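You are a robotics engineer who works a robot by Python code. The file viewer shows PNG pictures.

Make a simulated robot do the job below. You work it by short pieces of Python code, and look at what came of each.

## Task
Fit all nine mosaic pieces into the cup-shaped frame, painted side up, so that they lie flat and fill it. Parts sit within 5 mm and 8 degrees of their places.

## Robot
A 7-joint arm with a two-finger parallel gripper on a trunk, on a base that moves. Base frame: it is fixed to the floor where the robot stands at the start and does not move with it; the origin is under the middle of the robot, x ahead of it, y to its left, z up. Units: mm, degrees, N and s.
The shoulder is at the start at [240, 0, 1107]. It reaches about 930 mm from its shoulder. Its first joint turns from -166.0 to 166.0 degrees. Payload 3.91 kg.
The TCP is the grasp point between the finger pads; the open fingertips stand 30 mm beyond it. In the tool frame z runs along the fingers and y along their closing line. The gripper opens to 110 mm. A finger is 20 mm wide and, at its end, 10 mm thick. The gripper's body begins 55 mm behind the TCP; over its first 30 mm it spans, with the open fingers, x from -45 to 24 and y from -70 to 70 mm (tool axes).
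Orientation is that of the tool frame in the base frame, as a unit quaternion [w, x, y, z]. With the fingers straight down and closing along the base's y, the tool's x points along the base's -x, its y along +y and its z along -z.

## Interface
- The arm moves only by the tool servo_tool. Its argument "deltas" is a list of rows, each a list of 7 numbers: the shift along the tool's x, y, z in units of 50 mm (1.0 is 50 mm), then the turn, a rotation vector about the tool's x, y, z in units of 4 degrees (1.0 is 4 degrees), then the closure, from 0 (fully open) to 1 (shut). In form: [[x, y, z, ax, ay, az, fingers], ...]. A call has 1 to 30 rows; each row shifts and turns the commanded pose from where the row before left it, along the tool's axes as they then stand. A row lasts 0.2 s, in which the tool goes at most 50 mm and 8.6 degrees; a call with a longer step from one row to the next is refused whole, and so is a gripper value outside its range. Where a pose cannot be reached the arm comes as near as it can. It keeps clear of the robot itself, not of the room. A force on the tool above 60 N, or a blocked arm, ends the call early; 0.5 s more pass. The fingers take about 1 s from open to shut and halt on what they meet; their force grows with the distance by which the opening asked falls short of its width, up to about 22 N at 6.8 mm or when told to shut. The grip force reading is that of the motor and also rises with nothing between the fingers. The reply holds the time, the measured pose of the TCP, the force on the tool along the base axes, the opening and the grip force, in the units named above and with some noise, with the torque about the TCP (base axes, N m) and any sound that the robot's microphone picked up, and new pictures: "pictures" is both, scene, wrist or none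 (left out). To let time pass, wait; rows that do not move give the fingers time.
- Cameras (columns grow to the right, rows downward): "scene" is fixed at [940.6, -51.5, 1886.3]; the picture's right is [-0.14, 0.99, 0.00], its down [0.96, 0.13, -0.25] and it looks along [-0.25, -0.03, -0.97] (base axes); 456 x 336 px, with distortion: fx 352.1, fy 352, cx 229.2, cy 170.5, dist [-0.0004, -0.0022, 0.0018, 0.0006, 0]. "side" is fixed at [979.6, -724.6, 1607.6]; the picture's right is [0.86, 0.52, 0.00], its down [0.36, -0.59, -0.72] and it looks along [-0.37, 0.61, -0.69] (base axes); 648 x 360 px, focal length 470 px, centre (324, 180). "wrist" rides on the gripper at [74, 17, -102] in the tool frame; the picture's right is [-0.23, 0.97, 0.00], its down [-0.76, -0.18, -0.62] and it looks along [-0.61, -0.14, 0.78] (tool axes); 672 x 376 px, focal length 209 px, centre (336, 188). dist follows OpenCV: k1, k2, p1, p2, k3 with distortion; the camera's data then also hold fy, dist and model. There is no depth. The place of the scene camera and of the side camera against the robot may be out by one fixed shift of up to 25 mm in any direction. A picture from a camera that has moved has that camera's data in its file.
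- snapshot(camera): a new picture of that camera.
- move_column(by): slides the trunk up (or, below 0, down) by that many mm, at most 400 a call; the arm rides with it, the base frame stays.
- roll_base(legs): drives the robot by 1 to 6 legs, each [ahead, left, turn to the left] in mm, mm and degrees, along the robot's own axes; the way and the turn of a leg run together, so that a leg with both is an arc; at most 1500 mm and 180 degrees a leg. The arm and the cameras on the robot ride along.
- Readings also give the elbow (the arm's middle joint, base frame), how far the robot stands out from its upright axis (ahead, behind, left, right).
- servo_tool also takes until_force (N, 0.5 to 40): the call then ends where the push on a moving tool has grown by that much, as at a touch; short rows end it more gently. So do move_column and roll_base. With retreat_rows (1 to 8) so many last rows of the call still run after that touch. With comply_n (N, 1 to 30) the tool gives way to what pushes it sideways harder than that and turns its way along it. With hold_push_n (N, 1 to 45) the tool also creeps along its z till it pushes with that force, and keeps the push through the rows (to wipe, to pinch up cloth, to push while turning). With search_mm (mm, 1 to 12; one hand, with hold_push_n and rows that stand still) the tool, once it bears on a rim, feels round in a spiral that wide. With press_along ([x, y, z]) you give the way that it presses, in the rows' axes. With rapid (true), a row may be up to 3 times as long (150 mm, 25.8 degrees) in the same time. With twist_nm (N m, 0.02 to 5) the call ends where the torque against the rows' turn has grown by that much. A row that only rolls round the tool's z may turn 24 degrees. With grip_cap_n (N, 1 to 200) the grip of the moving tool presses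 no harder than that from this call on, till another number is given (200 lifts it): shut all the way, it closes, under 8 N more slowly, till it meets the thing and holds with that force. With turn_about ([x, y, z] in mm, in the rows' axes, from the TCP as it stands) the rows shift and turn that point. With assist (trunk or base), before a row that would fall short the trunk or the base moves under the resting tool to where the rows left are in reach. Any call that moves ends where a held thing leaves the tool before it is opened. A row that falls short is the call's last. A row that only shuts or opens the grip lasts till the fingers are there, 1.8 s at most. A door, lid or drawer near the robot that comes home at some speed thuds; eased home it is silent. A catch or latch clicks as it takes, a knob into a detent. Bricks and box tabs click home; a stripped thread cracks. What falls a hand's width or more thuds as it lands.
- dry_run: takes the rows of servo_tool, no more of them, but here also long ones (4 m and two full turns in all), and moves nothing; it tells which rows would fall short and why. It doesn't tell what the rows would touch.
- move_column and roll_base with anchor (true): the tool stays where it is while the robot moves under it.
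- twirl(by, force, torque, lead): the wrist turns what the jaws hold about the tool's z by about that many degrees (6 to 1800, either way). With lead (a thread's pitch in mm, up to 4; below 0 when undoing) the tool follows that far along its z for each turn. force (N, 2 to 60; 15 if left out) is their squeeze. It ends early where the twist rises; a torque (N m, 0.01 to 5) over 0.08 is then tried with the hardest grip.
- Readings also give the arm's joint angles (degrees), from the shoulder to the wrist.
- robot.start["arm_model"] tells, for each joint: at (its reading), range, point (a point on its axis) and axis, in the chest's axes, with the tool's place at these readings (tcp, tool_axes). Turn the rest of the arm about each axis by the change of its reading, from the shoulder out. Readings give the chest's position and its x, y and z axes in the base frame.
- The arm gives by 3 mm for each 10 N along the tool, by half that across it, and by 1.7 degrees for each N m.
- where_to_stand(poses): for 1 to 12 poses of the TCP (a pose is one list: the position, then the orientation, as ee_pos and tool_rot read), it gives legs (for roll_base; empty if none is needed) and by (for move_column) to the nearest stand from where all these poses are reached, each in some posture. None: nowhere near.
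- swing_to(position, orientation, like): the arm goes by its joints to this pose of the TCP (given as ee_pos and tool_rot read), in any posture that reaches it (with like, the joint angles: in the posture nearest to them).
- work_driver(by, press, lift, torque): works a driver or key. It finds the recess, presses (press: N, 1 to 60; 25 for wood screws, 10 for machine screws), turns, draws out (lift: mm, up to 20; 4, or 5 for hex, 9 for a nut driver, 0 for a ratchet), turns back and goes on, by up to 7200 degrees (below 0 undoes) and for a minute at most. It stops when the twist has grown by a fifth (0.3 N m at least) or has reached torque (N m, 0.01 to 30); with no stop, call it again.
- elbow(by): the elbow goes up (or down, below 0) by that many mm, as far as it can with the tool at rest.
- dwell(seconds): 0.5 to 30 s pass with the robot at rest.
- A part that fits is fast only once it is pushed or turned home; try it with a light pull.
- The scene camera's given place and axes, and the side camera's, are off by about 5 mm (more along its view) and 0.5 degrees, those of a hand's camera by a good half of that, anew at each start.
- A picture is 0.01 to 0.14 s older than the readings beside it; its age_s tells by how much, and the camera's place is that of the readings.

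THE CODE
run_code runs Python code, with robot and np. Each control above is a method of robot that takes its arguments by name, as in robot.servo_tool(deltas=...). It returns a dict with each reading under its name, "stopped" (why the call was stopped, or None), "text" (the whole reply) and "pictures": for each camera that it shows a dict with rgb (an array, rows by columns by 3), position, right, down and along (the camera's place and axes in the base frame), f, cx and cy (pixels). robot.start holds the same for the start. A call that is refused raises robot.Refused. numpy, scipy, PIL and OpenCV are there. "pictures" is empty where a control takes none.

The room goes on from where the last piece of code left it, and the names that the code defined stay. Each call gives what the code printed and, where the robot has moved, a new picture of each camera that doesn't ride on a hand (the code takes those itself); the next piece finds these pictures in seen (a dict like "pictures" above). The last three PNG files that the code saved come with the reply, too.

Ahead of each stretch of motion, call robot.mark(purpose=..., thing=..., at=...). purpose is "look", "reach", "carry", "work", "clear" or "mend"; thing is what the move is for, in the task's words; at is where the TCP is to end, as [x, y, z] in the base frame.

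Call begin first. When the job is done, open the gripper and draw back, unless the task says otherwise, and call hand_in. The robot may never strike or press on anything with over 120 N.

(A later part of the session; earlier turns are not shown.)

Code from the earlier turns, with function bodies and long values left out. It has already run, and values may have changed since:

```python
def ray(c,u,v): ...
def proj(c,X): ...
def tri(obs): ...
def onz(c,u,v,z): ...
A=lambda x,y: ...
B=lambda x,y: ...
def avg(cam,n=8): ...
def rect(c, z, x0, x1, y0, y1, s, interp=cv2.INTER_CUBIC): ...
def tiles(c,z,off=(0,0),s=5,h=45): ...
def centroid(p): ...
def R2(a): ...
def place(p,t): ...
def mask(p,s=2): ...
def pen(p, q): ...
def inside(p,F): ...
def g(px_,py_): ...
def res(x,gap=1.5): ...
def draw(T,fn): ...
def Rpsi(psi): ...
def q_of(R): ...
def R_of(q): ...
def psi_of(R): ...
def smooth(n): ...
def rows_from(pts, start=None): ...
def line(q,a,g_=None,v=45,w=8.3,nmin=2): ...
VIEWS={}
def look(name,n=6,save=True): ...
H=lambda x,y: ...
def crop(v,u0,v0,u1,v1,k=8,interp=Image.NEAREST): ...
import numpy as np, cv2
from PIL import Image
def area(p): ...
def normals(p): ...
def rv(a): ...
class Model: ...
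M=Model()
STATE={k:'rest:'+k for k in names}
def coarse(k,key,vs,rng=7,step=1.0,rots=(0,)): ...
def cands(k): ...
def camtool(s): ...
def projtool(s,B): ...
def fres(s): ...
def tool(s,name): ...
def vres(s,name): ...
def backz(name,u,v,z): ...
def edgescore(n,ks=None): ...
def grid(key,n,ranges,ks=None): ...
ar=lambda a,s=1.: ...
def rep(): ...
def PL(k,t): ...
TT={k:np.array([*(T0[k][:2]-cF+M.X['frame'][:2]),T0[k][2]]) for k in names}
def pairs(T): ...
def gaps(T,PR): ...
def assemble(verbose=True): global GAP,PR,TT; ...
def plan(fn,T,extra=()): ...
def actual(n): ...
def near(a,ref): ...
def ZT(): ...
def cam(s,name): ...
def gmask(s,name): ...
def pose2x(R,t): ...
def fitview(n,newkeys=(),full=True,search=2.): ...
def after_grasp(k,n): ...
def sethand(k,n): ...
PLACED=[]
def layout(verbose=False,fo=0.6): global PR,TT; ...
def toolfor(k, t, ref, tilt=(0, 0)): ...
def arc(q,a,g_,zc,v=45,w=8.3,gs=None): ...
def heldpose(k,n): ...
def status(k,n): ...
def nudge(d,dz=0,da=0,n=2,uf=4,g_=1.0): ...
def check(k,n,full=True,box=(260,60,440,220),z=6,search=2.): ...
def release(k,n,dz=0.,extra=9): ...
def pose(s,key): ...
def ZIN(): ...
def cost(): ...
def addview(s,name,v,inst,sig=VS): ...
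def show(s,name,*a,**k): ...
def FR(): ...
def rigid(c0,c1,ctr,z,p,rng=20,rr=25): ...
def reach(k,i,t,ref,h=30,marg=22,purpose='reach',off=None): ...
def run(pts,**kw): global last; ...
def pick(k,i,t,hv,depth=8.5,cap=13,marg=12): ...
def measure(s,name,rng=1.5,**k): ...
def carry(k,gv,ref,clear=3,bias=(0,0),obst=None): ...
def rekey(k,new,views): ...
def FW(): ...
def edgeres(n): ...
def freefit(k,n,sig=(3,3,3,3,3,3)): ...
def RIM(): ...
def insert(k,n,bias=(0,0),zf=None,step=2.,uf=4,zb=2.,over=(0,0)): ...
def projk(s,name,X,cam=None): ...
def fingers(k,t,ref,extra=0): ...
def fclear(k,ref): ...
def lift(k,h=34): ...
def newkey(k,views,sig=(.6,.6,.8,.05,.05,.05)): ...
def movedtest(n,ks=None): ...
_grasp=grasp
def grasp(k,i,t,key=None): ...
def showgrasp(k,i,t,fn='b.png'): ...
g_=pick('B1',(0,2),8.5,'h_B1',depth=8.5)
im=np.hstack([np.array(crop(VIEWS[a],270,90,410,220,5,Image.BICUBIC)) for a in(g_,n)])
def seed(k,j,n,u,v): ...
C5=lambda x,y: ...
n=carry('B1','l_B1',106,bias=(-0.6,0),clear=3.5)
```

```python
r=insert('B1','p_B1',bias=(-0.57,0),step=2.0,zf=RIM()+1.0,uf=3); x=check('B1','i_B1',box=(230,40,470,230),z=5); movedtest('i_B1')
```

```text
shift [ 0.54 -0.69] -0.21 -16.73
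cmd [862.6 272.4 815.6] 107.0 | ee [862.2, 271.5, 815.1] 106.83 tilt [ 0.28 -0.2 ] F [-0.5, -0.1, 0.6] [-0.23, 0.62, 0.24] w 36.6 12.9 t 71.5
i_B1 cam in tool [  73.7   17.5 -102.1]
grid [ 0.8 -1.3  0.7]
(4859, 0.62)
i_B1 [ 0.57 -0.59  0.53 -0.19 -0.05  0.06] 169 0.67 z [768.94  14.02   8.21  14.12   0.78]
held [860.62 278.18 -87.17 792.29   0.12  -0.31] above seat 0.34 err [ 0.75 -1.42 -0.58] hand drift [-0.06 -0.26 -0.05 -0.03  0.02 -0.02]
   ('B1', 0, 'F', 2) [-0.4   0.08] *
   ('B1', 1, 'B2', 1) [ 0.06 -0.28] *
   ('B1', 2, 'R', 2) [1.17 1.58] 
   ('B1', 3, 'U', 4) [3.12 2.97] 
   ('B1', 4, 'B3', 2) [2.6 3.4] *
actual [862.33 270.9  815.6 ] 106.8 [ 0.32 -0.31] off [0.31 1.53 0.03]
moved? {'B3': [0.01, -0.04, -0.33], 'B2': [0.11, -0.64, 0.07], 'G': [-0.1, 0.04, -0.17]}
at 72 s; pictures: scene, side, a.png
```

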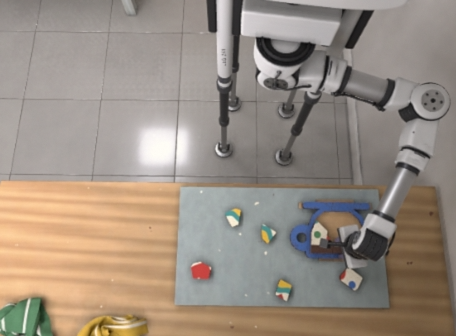

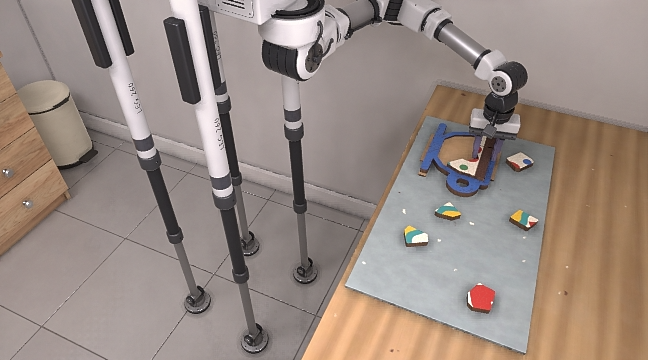

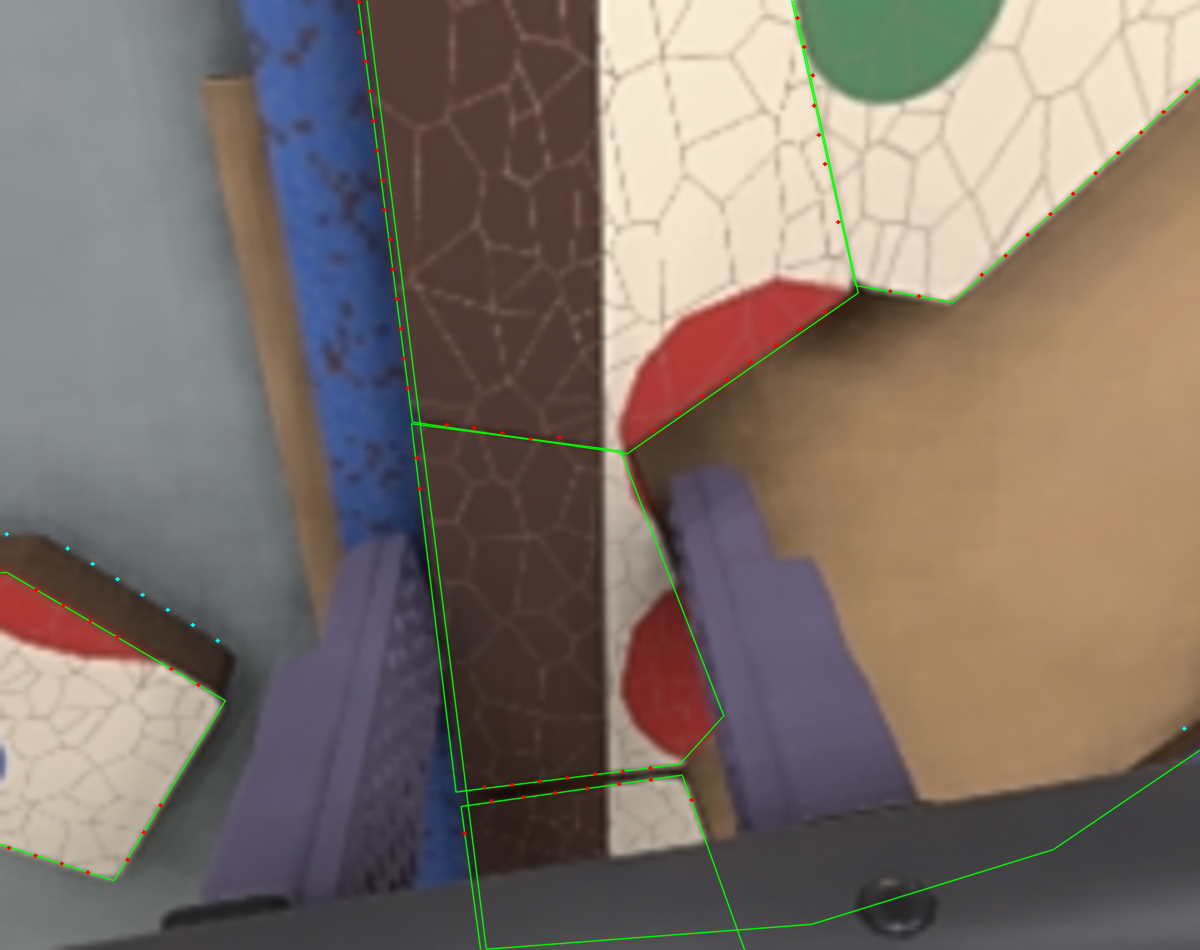

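```python
newkey('B2',['i_B1']); newkey('G',['i_B1'],(.3,.3,.4,.05,.05,.05)); M.solve(free=[STATE['B2'],STATE['G'],'v:i_B1'],views=['i_B1']); M.measure('i_B1',1.2)
m=release('B1','i_B1'); movedtest(m); layout(True); showgrasp('Y1',(2,4),0); cands('Y1'); cands('Y2'); cands('U'); cands('Y3'); cands('R')
```

```text
cmd [862.6 272.4 815.6] 107.0 | ee [862.9, 271.9, 814.2] 106.83 tilt [ 0.28 -0.2 ] F [-0.4, -0.3, 0.2] [0.03, -0.04, 0.62] w 45.3 0.0 t 72.3
r_B1 cam in tool [  73.    17.7 -102.1]
grid [ 0.1 -2.   0. ]
grid in:B1 [-0.75 -0.75  2.  ]
(5038, 0.61)
r_B1 [ 0.33 -1.47  0.39 -0.07  0.01 -0.01] 175 0.56 z [768.92  14.02   8.22  14.11   0.79]
moved on release [-0.38 -0.1   0.5   0.05  0.    0.01] err [ 0.4  -1.53 -0.07]
piece gaps min/med [0.97 1.23] frame [0.53 0.82]
   ('B1', 0, 'F', 2) [0.17 0.2 ]
   ('B1', 1, 'B2', 1) [0.58 0.12]
   ('B1', 2, 'R', 2) [1.03 1.13]
   ('B1', 3, 'U', 4) [2.89 2.71]
   ('B1', 4, 'B3', 2) [2.94 3.49]
moved? {'B3': [0.01, 0.06, -0.32], 'B2': [0.02, 0.04, 0.0], 'G': [-0.0, -0.01, 0.0], 'B1': [-0.0, -0.0, -0.0]}
piece gaps min/med [0.97 1.23] frame [0.53 0.82]
   ('G', 0, 'F', 1) [0.45 0.51]
   ('G', 1, 'F', 0) [1.1  1.42]
   ('G', 2, 'Y1', 3) [1.13 1.38]
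   ('G', 3, 'R', 4) [0.97 1.29]
   ('G', 4, 'B2', 4) [-0.32 -0.3 ]
   ('Y1', 0, 'F', 6) [1.12 1.5 ]
   ('Y1', 1, 'Y3', 3) [1.2  1.22]
   ('Y1', 2, 'R', 5) [1.28 1.58]
   ('Y1', 4, 'F', 7) [0.53 0.62]
   ('Y2', 0, 'U', 0) [1.19 1.24]
   ('Y2', 1, 'Y3', 1) [1.18 1.22]
   ('Y2', 2, 'F', 6) [0.82 0.93]
   ('Y2', 3, 'F', 5) [0.83 0.91]
   ('Y2', 4, 'F', 4) [1.15 0.79]
   ('B1', 0, 'F', 2) [0.17 0.2 ]
   ('B1', 1, 'B2', 1) [0.58 0.12]
   ('B1', 2, 'R', 2) [1.03 1.13]
   ('B1', 3, 'U', 4) [2.89 2.72]
   ('B1', 4, 'B3', 2) [2.94 3.49]
   ('R', 0, 'Y3', 2) [1.51 1.5 ]
   ('R', 1, 'U', 5) [0.99 1.19]
   ('R', 3, 'B2', 0) [2.21 1.58]
   ('B2', 2, 'F', 2) [0.2  0.23]
   ('B2', 3, 'F', 1) [0.35 0.16]
   ('Y3', 0, 'F', 6) [0.79 1.11]
   ('B3', 0, 'F', 3) [0.71 0.28]
   ('B3', 1, 'F', 2) [0.16 0.02]
   ('B3', 3, 'U', 3) [1.32 1.05]
   ('U', 1, 'F', 4) [0.61 0.73]
   ('U', 2, 'F', 3) [0.79 0.93]
Y1 psi pick 120.2 place 135.3 w 50.0 clear {'B3': 54.8, 'B2': 16.9, 'G': 8.0, 'B1': 32.4}
  Y1 edge0 L=17 vertex3 at 6.9 centroid at 2.5 width 58.7 wedge 38 psi_pick 80 psi_place 96 edge normal placed 186
  Y1 edge1 L=46 vertex4 at 18.3 centroid at 24.8 width 48.8 wedge 38 psi_pick 179 psi_place 14 edge normal placed 104
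  Y1 edge3 L=49 vertex1 at 32.9 centroid at 25.0 width 49.7 wedge 38 psi_pick 37 psi_place 52 edge normal placed 322
  Y1 edge4 L=38 vertex2 at 25.6 centroid at 21.6 width 49.8 wedge 4 psi_pick 122 psi_place 138 edge normal placed 228
  Y2 edge0 L=49 vertex2 at 42.8 centroid at 27.2 width 44.5 wedge 16 psi_pick 66 psi_place 109 edge normal placed 19
  Y2 edge1 L=45 vertex0 at 6.7 centroid at 20.8 width 48.5 wedge 18 psi_pick 149 psi_place 11 edge normal placed 281
  Y2 edge2 L=23 vertex1 at 6.1 centroid at 22.2 width 44.5 wedge 16 psi_pick 51 psi_place 93 edge normal placed 183
  Y2 edge3 L=33 vertex1 at 15.7 centroid at 13.1 width 45.0 wedge 42 psi_pick 11 psi_place 53 edge normal placed 143
  Y2 edge4 L=11 vertex1 at 2.5 centroid at -11.3 width 48.2 wedge 18 psi_pick 167 psi_place 29 edge normal placed 119
  U edge0 L=51 vertex4 at 3.8 centroid at 26.0 width 46.3 wedge 1 psi_pick 59 psi_place 110 edge normal placed 200
  U edge1 L=34 vertex5 at 29.8 centroid at 19.7 width 59.1 wedge 13 psi_pick 157 psi_place 28 edge normal placed 118
  U edge4 L=12 vertex1 at 6.4 centroid at 4.1 width 65.9 wedge 31 psi_pick 8 psi_place 59 edge normal placed 329
  U edge5 L=37 vertex2 at 9.4 centroid at 16.7 width 58.4 wedge 7 psi_pick 144 psi_place 15 edge normal placed 285
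  Y3 edge1 L=47 vertex3 at 40.6 centroid at 20.7 width 37.9 wedge 1 psi_pick 167 psi_place 11 edge normal placed 101
  Y3 edge2 L=38 vertex1 at 7.8 centroid at 22.8 width 46.3 wedge 2 psi_pick 68 psi_place 91 edge normal placed 1
  R edge1 L=35 vertex4 at 14.0 centroid at 17.5 width 59.7 wedge 20 psi_pick 173 psi_place 13 edge normal placed 103
  R edge2 L=46 vertex0 at 28.0 centroid at 24.5 width 48.6 wedge 17 psi_pick 94 psi_place 114 edge normal placed 24
  R edge3 L=33 vertex1 at 19.6 centroid at 16.1 width 59.9 wedge 26 psi_pick 19 psi_place 39 edge normal placed 309
at 72 s; pictures: scene, side, a.png, b.png
```

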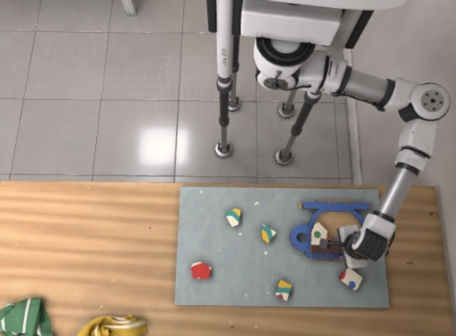

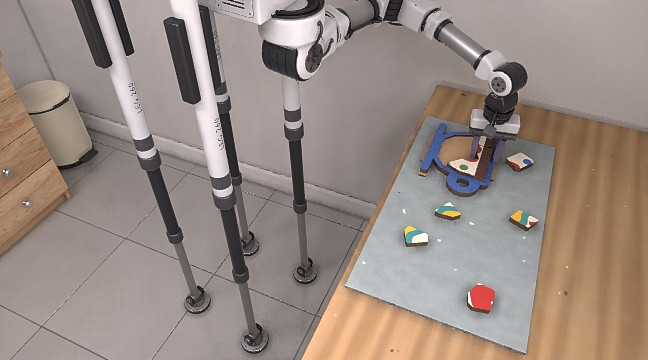

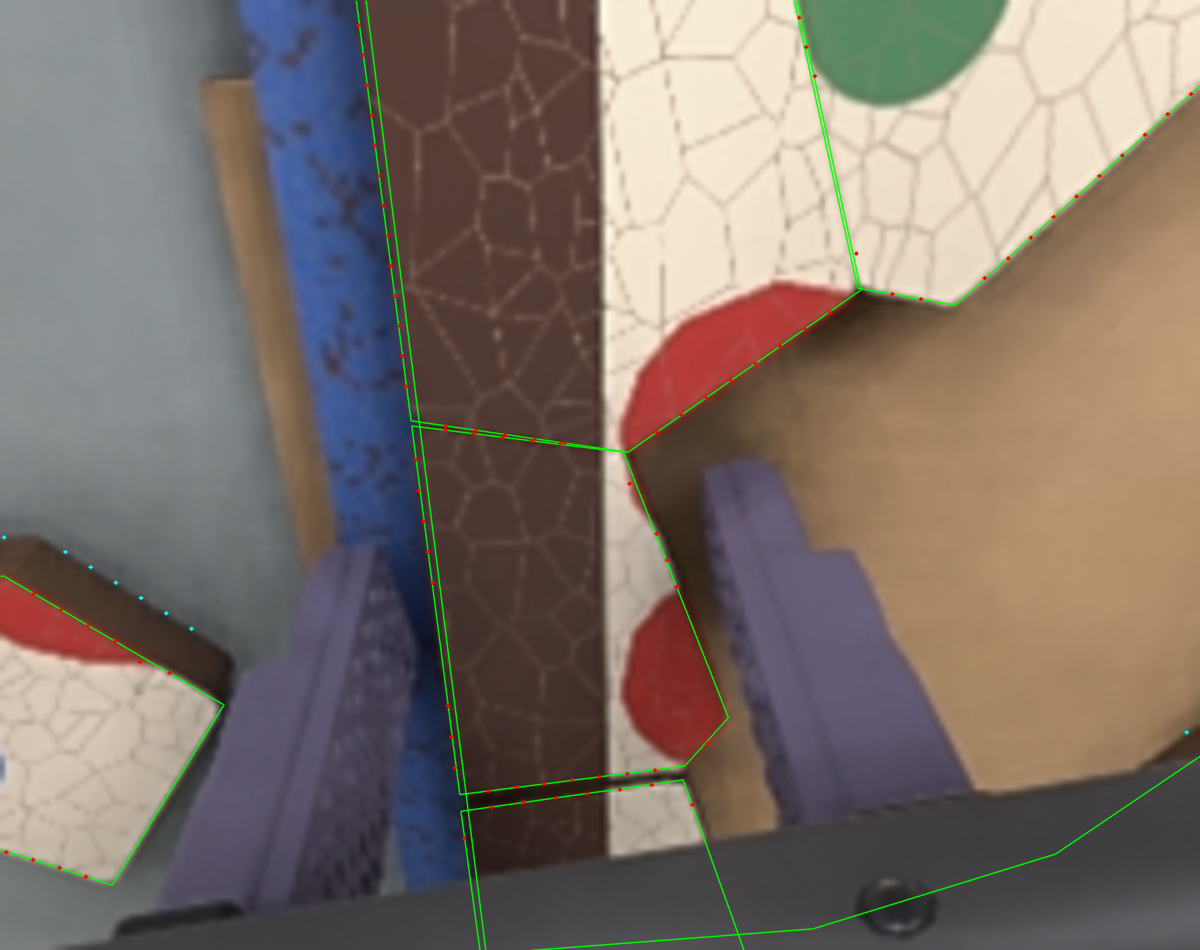

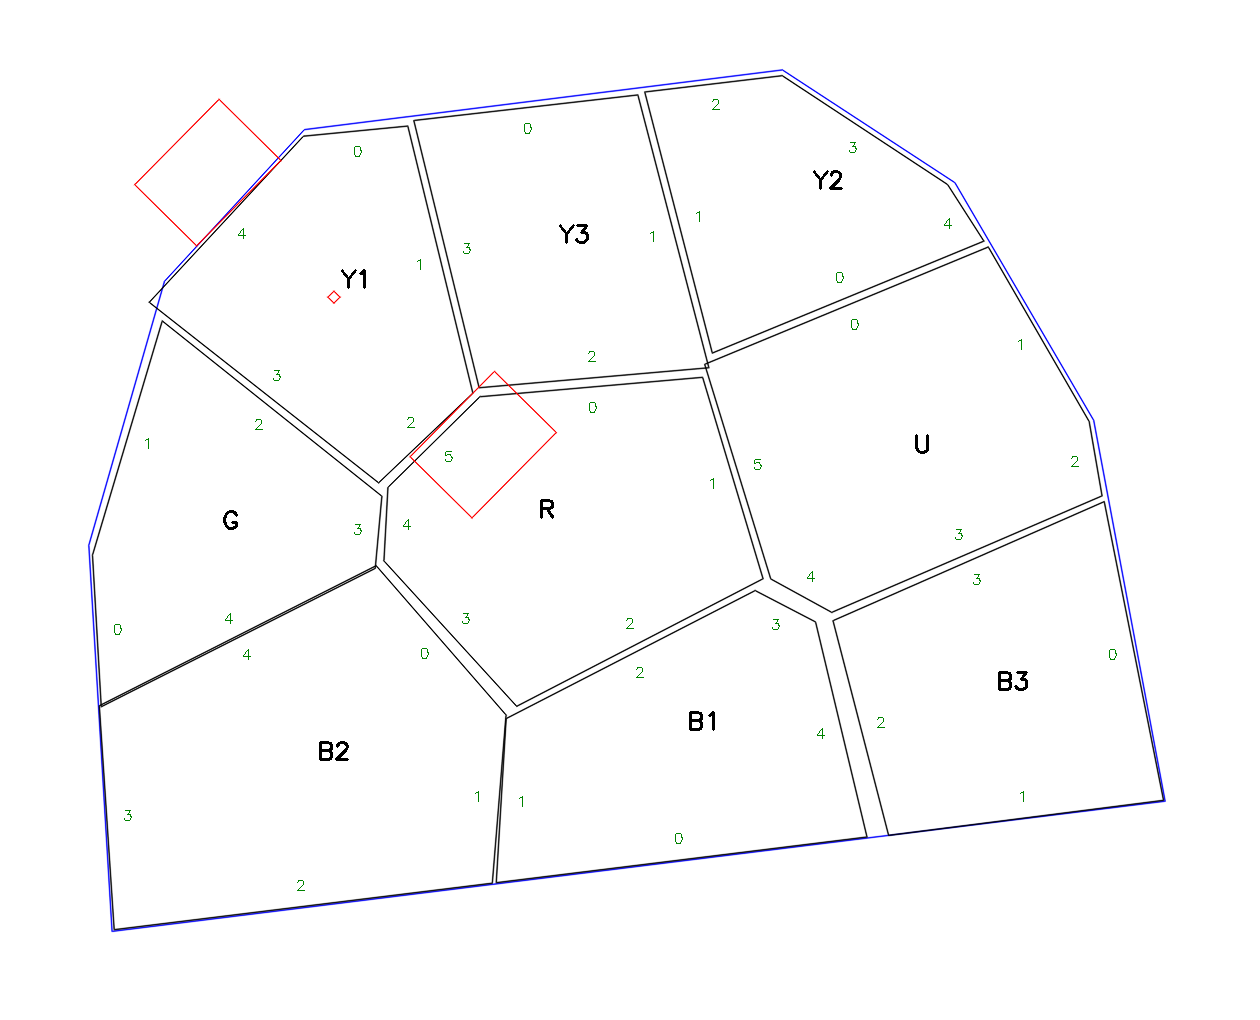

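```python
OFF=np.array([0.9,0.7,-1.7])
n=reach('Y1',4,20.5,120); fitview(n,search=3); M.show(n,'b.png',(112,0,560,250),3,mask=False); showgrasp('Y1',4,20.5,'c.png')
```

```text
cmd [817.2 -61.1 841.2] 122.0 | ee [816.2, -60.3, 841.7] 121.95 tilt [ 0.4  -0.22] F [0.6, -0.6, 0.5]  w 71.5 0.0 t 75.3
[-55.5, 88.2, 100.2, 131.4, 98.5, 83.3, -18.3] [697.0, 279.5, 1090.4]
h_Y1 cam in tool [  76.    19.1 -100.9]
grid [-0.2  0.5  0. ]
(5102, 0.61)
h_Y1 [ 0.35  0.63  0.64 -0.13  0.1   0.03] 64 0.48 z [768.89  14.02   8.21  14.11   0.79]
Y1 psi pick 122.0 place 137.1 w 49.8 clear {'B3': 55.3, 'B2': 17.0, 'G': 7.8, 'B1': 32.0}
at 75 s; pictures: scene, side, b.png, c.png
```

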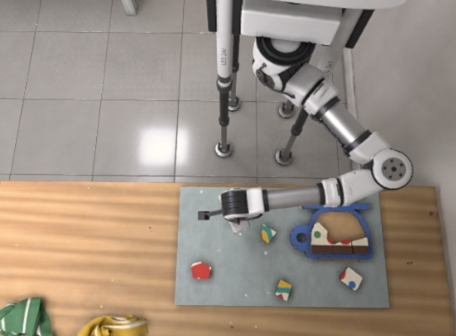

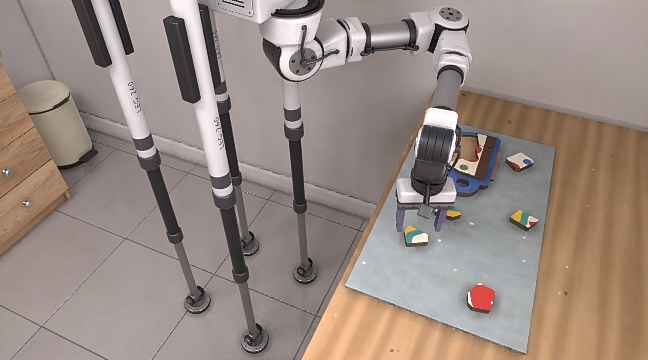

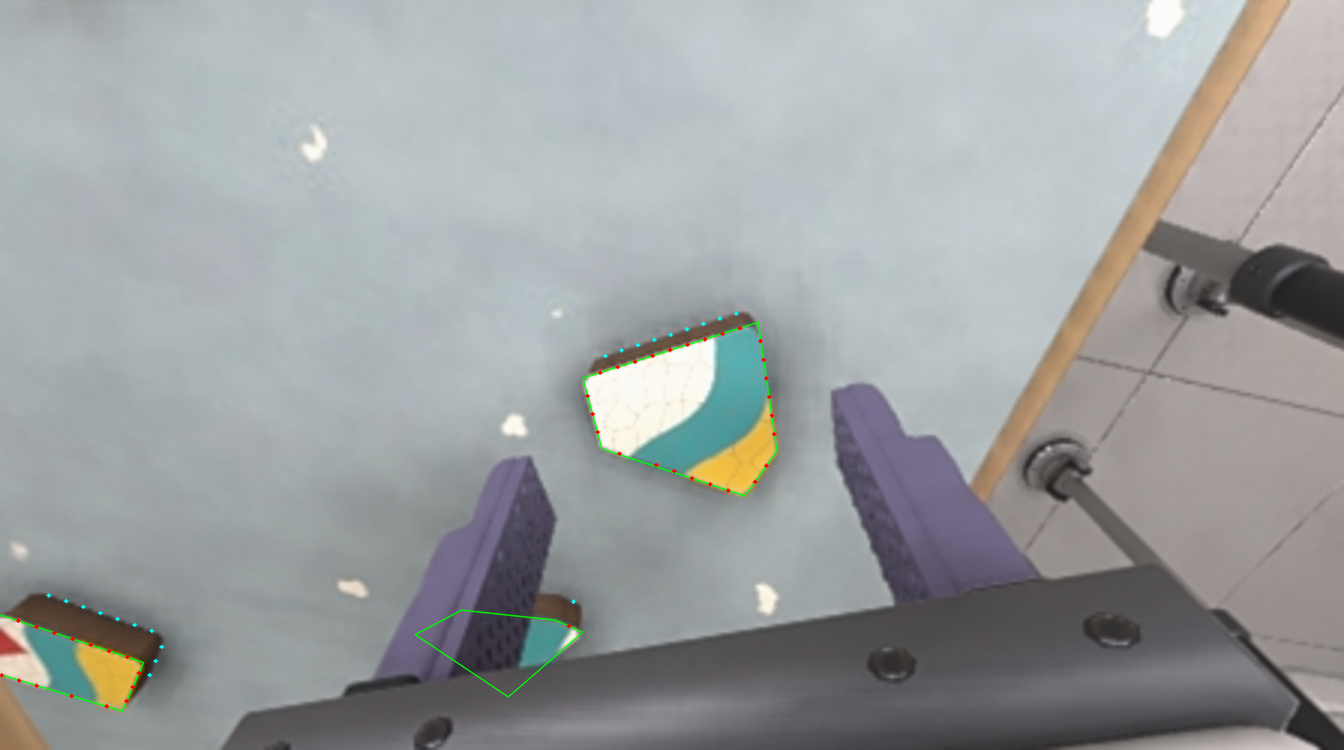

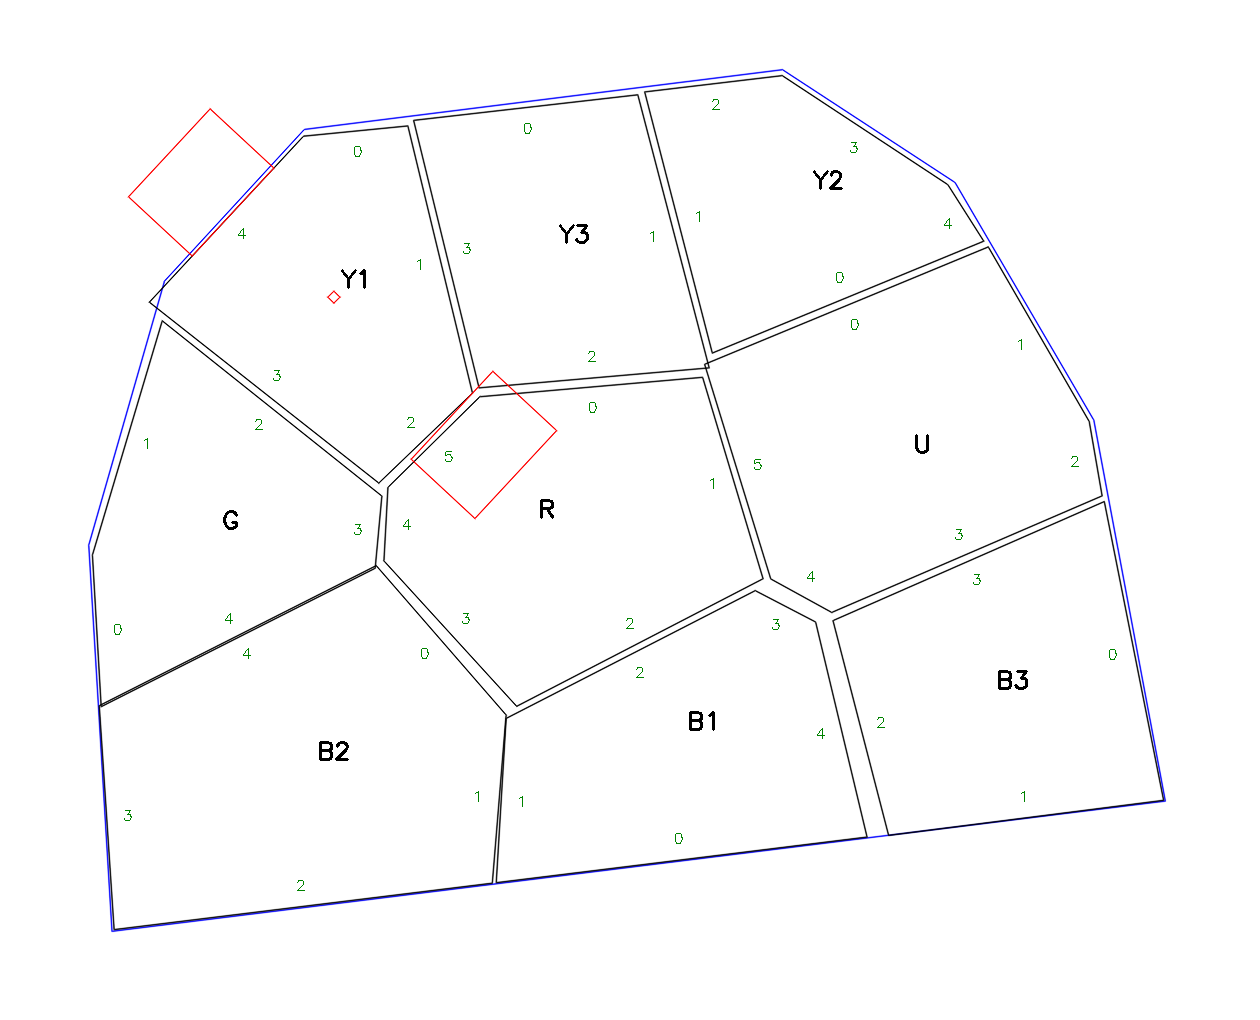

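```python
layout.__defaults__=(False,0.95)
g_=pick('Y1',4,20.5,'h_Y1',depth=8.3); n=lift('Y1'); OFF=np.array([0.8,0.9,-0.3]); n=carry('Y1',n,137,bias=(0.4,1.6),clear=3)
```

```text
actual [815.9 -62.7 841.1] 121.91 [ 0.41 -0.34] off [1.33 1.56 0.09] grasp [816.3 -61.9] 122.0 49.8
cmd [817.6 -60.3 806.3] 122.1 | ee [817.3, -60.4, 807.6] 121.85 tilt [ 0.34 -0.32] F [0.5, 0.1, -0.1] [-0.06, -0.07, -0.04] w 48.5 12.4 t 77.6
g_Y1 cam in tool [  73.8   17.7 -101.9]
grid [ 1.5  0.8 -1.4]
grid rest:Y1:g_Y1 [1.5 1.5 0. ]
(5161, 0.61)
g_Y1 [ 0.31 -0.27  0.58 -0.22  0.12 -0.11] 59 0.78 z [768.88  14.02   8.21  14.11   0.79]
moved by grasp [ 0.44  1.27 -0.05 -0.05  0.26  0.22] in hand [   2.08    3.03 -121.79  -25.01    0.07   -0.89] depth 4.99
actual [816.97 -61.13 807.89] 121.74 [ 0.31 -0.46] off [ 0.64  0.84 -1.61]
true depth 6.57
cmd [817.6 -60.3 840.3] 122.1 | ee [816.1, -59.1, 841.5] 121.85 tilt [ 0.34 -0.32] F [-1.1, 0.3, -0.1]  w 48.5 12.5 t 78.9
l_Y1 cam in tool [  73.9   18.4 -102.3]
grid [ 0.1  0.1 -0.7]
l_Y1 [ 0.13 -0.07  0.01 -0.03  0.03 -0.06] 56 0.52 z [768.88  14.02   8.21  14.11   0.79]
hand drift [ 0.03 -0.15  0.06  0.01 -0.1  -0.3 ]
piece gaps min/med [1.05 1.35] frame [0.33 0.6 ]
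   ('G', 2, 'Y1', 3) [1.24 1.5 ]
   ('Y1', 0, 'F', 6) [0.91 1.26]
   ('Y1', 1, 'Y3', 3) [1.29 1.35]
   ('Y1', 2, 'R', 5) [1.48 1.69]
   ('Y1', 4, 'F', 7) [0.33 0.4 ]
cmd [788.7 223.7 833.6] 137.3 | ee [789.1, 224.7, 831.3] 137.18 tilt [ 0.45 -0.42] F [-0.2, 1.0, -1.0]  w 48.5 12.3 t 81.5
[-95.8, 92.8, 102.7, 124.2, 94.6, 77.4, 14.6] [461.9, 363.7, 1116.2]
p_Y1 cam in tool [  72.9   20.1 -103.3]
grid [1.5 0.1 1.4]
(5423, 0.61)
p_Y1 [ 1.49  0.26  0.51  0.01 -0.1   0.01] 206 0.62 z [768.9   14.02   8.21  14.1    0.82]
held [784.1  222.49  15.29 808.06   0.34   0.65] above seat 16.12 err [0.16 2.   0.11] hand drift [ 0.04 -0.06  0.04 -0.06 -0.04 -0.38]
   ('G', 2, 'Y1', 3) [2.29 2.65] *
   ('Y1', 0, 'F', 6) [1.47 1.8 ] *
   ('Y1', 1, 'Y3', 3) [-0.63 -0.69] 
   ('Y1', 2, 'R', 5) [-0.15  0.03] 
   ('Y1', 4, 'F', 7) [2.07 2.1 ] *
actual [787.55 223.43 833.14] 137.04 [ 0.29 -0.5 ] off [1.1  0.22 0.49]
at 82 s; pictures: scene, side, a.png
```

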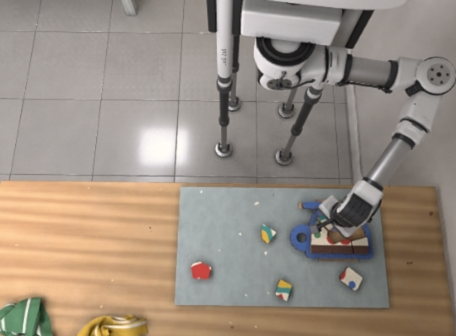

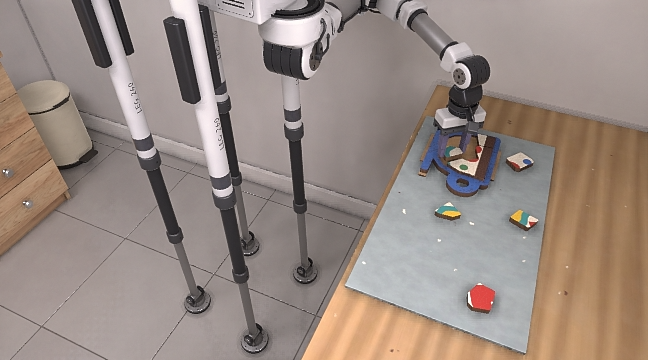

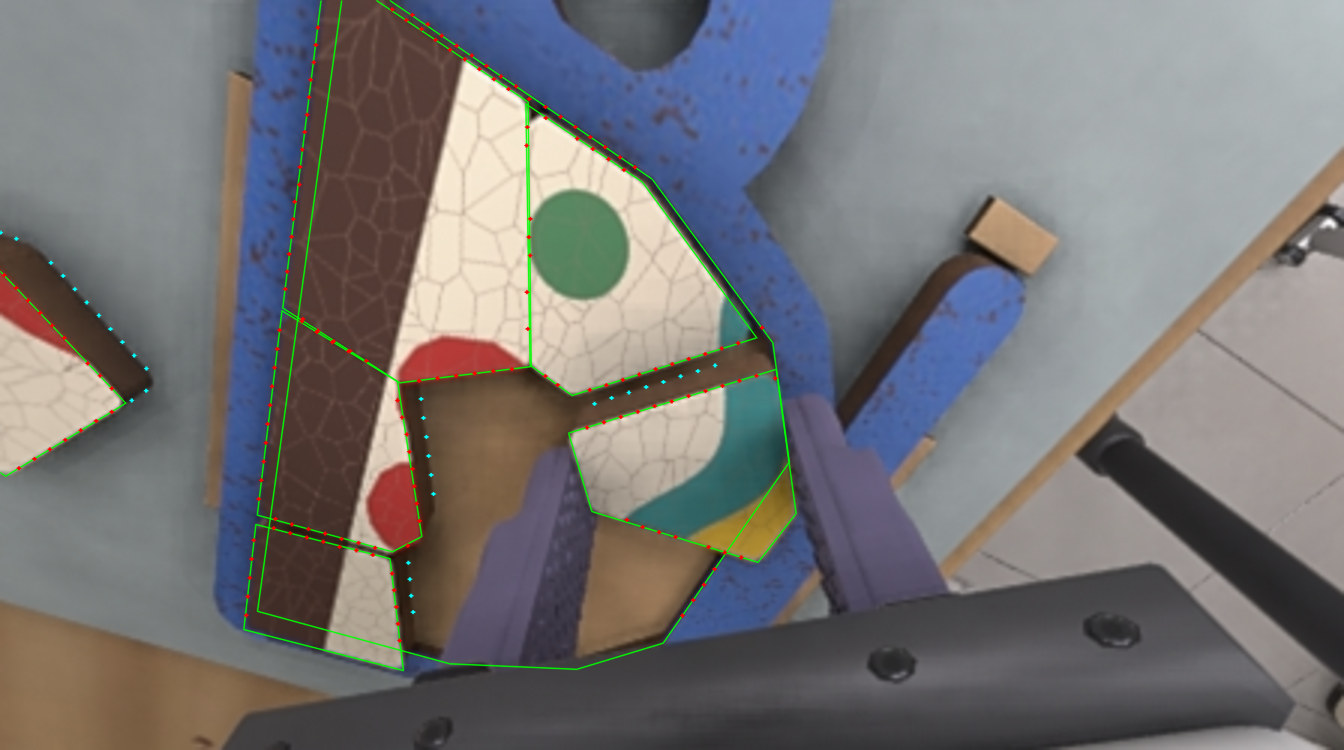

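```python
r=insert('Y1','p_Y1',bias=(0.3,1.8),step=2.5,zf=RIM()+1.0,uf=3,over=(0,0.2)); x=check('Y1','i_Y1',box=(230,40,470,230),z=5); movedtest('i_Y1')
```

```text
shift [-0.15 -2.  ] -0.11 -16.12
cmd [788.5 221.8 817.5] 137.2 | ee [787.2, 222.3, 815.8] 137.18 tilt [ 0.45 -0.42] F [0.2, 0.3, 1.1] [0.46, 0.83, 0.17] w 48.5 12.5 t 84.1
i_Y1 cam in tool [  74.7   17.8 -102.7]
grid [0.1 0.1 0. ]
(5642, 0.61)
i_Y1 [ 0.12  0.21  0.14 -0.11  0.01  0.1 ] 219 0.56 z [768.89  14.01   8.19  14.09   0.84]
held [783.58 220.44  15.31 791.71   0.42   0.82] above seat -0.22 err [-0.36 -0.06  0.12] hand drift [ 0.03  0.01  0.03 -0.02  0.02 -0.5 ]
   ('G', 2, 'Y1', 3) [1.41 1.82] *
   ('Y1', 0, 'F', 6) [0.61 0.93] *
   ('Y1', 1, 'Y3', 3) [1.31 1.26] 
   ('Y1', 2, 'R', 5) [1.78 1.96] 
   ('Y1', 4, 'F', 7) [0.09 0.1 ] *
actual [787.09 221.43 816.75] 137.07 [ 0.26 -0.46] off [1.42 0.42 0.76]
moved? {'B3': [-0.15, 0.01, 0.17], 'B2': [0.01, -0.01, -0.08], 'G': [-0.0, 0.01, 0.0], 'B1': [0.02, -0.01, 0.0]}
at 84 s; pictures: scene, side, a.png
```

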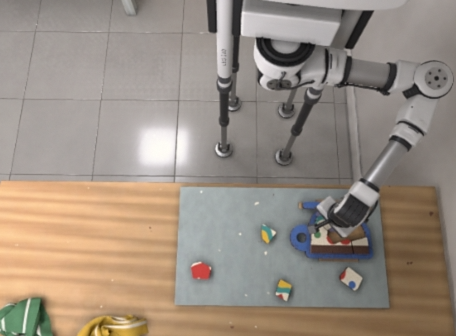

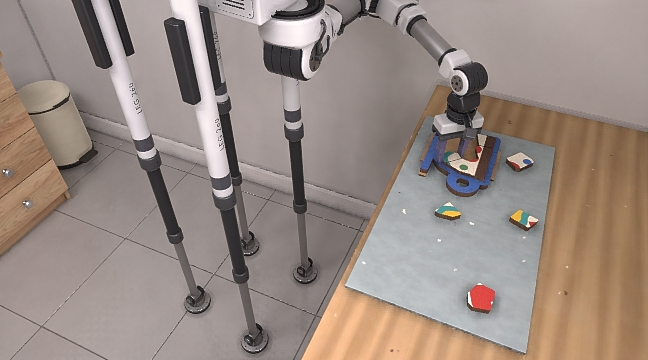

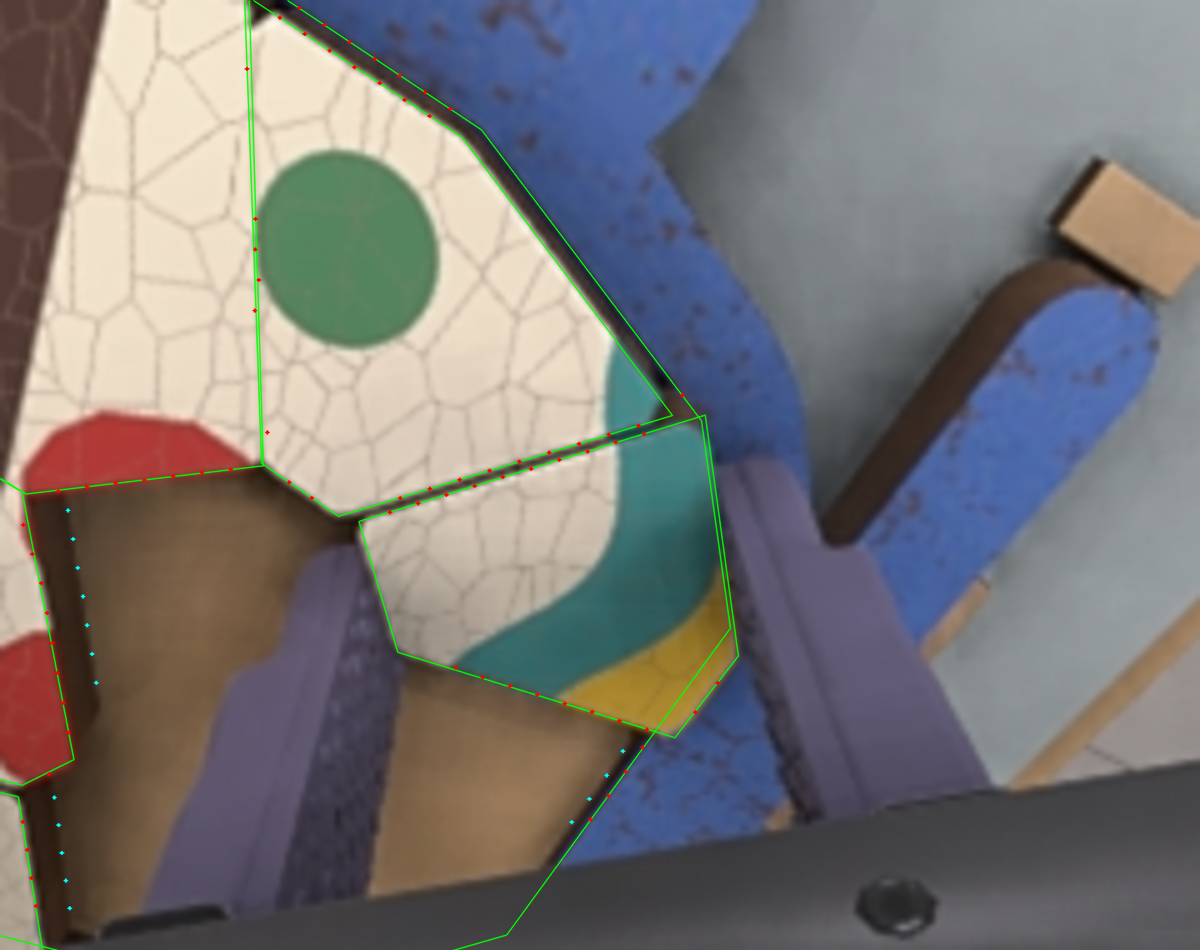

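```python
m=release('Y1','i_Y1'); movedtest(m); showgrasp('Y2',(2,0),4.5)
```

```text
cmd [788.5 221.8 817.5] 137.2 | ee [787.2, 222.2, 815.7] 137.18 tilt [ 0.45 -0.42] F [0.1, -0.4, 0.2] [0.05, -0.06, -0.08] w 57.7 0.1 t 84.9
r_Y1 cam in tool [  74.7   17.8 -102.8]
grid [0.1 0.1 0. ]
grid in:Y1 [0. 0. 0.]
(5868, 0.61)
r_Y1 [ 0.04  0.33  0.27 -0.16  0.01  0.07] 226 0.52 z [768.89  14.     8.18  14.08   0.84]
moved on release [ 0.14 -0.19  0.11 -0.05 -0.04  0.02] err [-0.23 -0.25  0.23]
piece gaps min/med [1.03 1.39] frame [0.38 0.66]
   ('G', 2, 'Y1', 3) [1.24 1.56]
   ('Y1', 0, 'F', 6) [0.78 1.05]
   ('Y1', 1, 'Y3', 3) [1.36 1.42]
   ('Y1', 2, 'R', 5) [1.7  1.86]
   ('Y1', 4, 'F', 7) [0.14 0.08]
moved? {'B3': [-0.09, 0.02, 0.07], 'B2': [-0.02, 0.0, -0.06], 'G': [0.03, -0.02, 0.04], 'B1': [0.01, 0.01, -0.01], 'Y1': [0.0, 0.0, 0.0]}
Y2 psi pick 58.6 place 104.8 w 41.2 clear {'B3': 31.4, 'B2': 72.5, 'G': 73.1, 'B1': 31.7, 'Y1': 53.5}
at 85 s; pictures: scene, side, a.png, b.png
```

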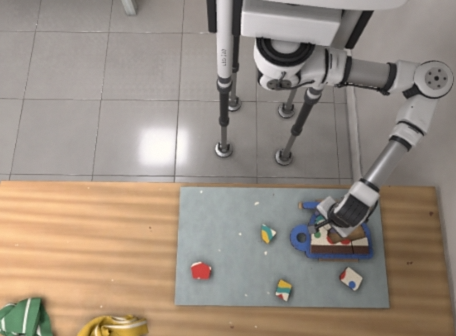

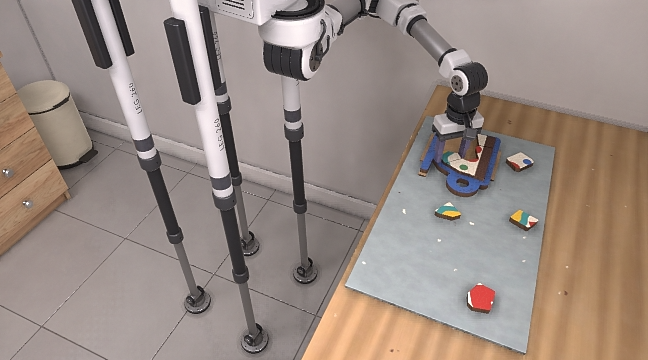

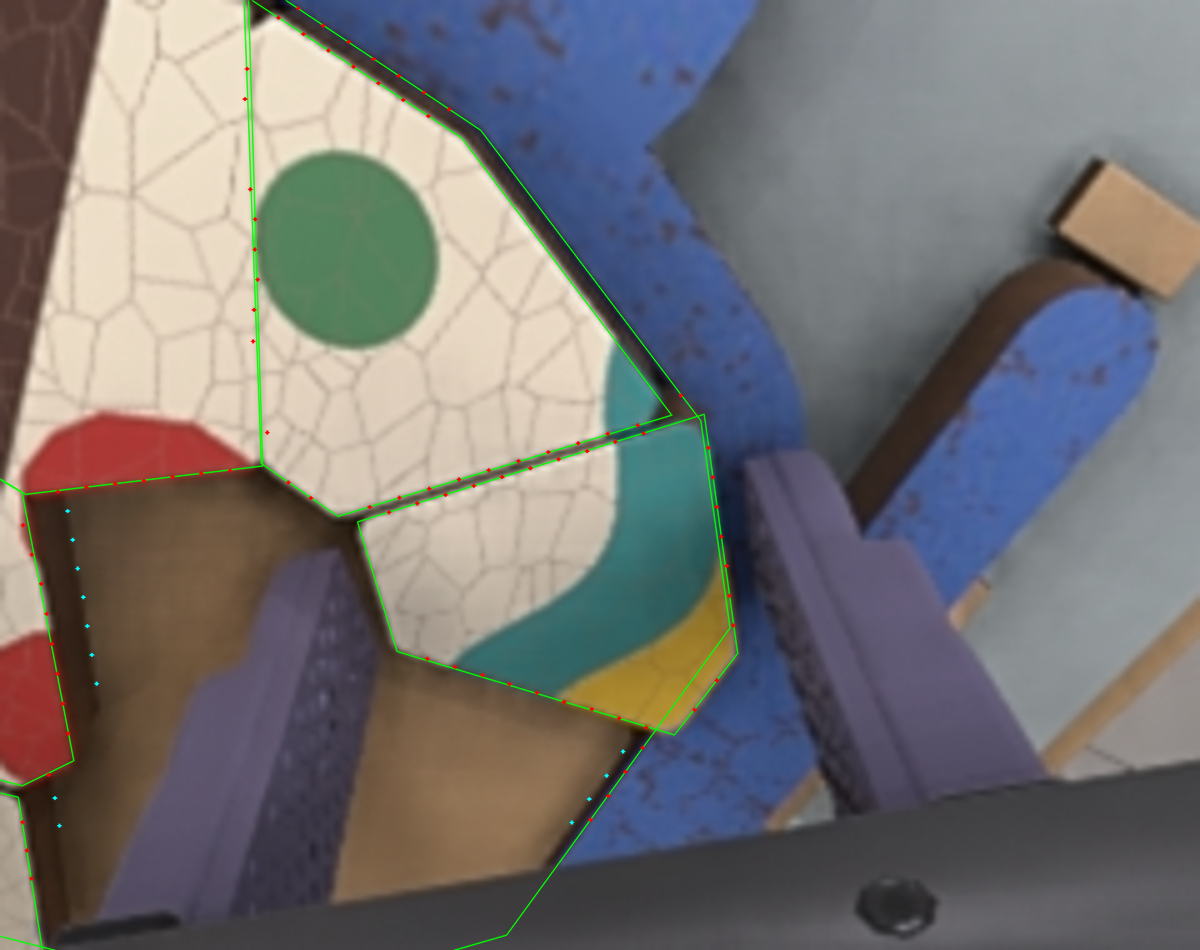

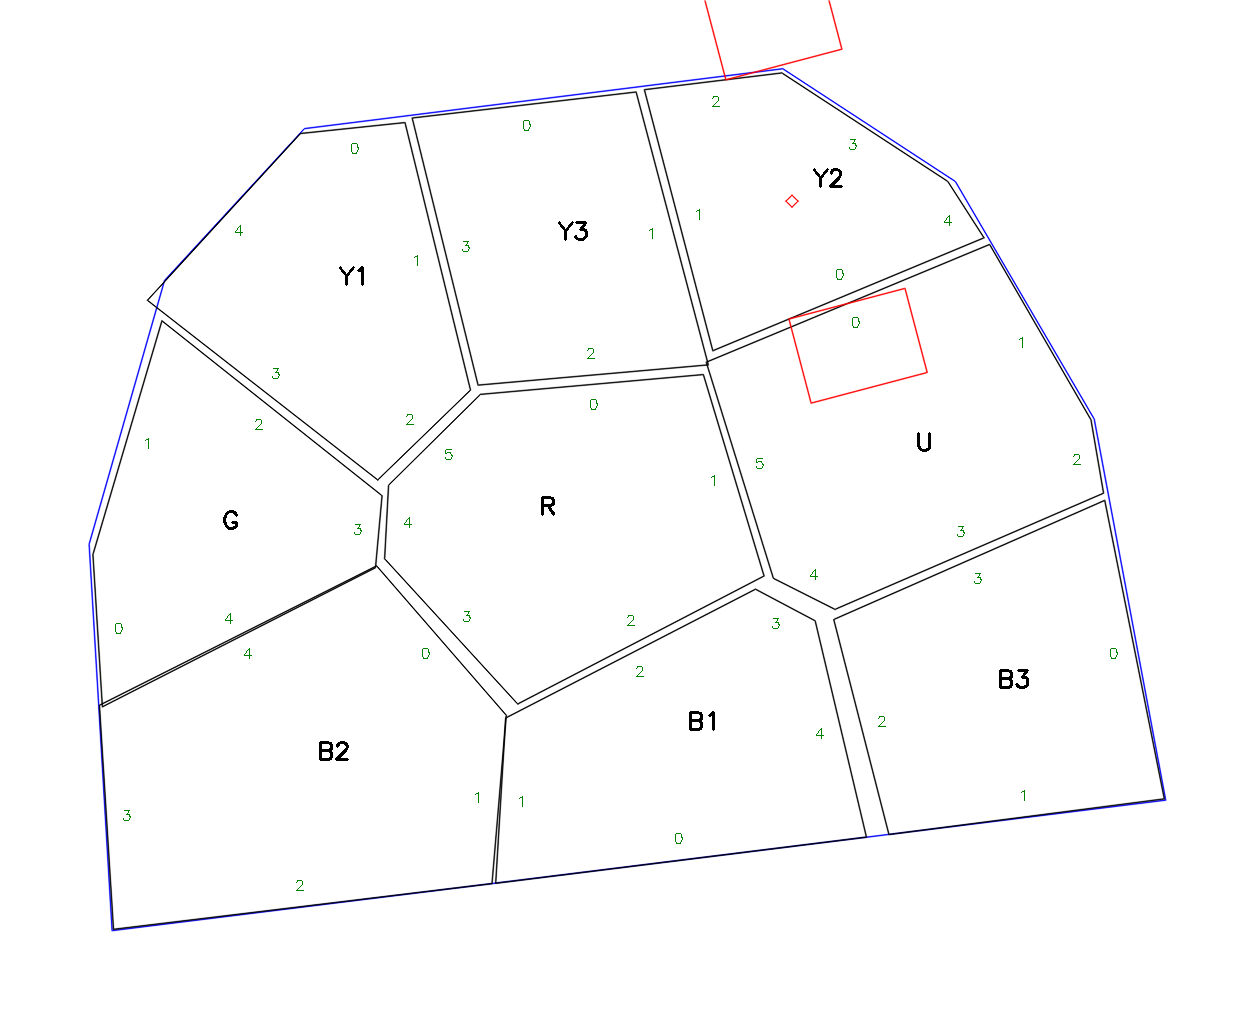

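```python
OFF=np.array([0.9,0.9,-1.0])
n=reach('Y2',(2,0),8.5,238); fitview(n,search=3); M.show(n,'b.png',(112,0,560,250),3,mask=False)
```

```text
cmd [847.4  40.4 841.9] 238.6 | ee [846.5, 41.3, 843.1] 238.67 tilt [ 0.48 -0.39] F [0.1, 0.3, 0.2]  w 62.6 0.0 t 88.8
[-69.6, 86.6, 98.3, 126.5, 97.9, 84.7, -116.1] [622.1, 326.3, 1082.1]
h_Y2 cam in tool [  71.8   17.8 -102.3]
grid [-0.2  1.2  0. ]
(5960, 0.61)
h_Y2 [-0.52  0.55 -0.41  0.16 -0.09  0.01] 92 0.63 z [768.9   14.01   8.18  14.08   0.84]
at 89 s; pictures: scene, side, b.png
```

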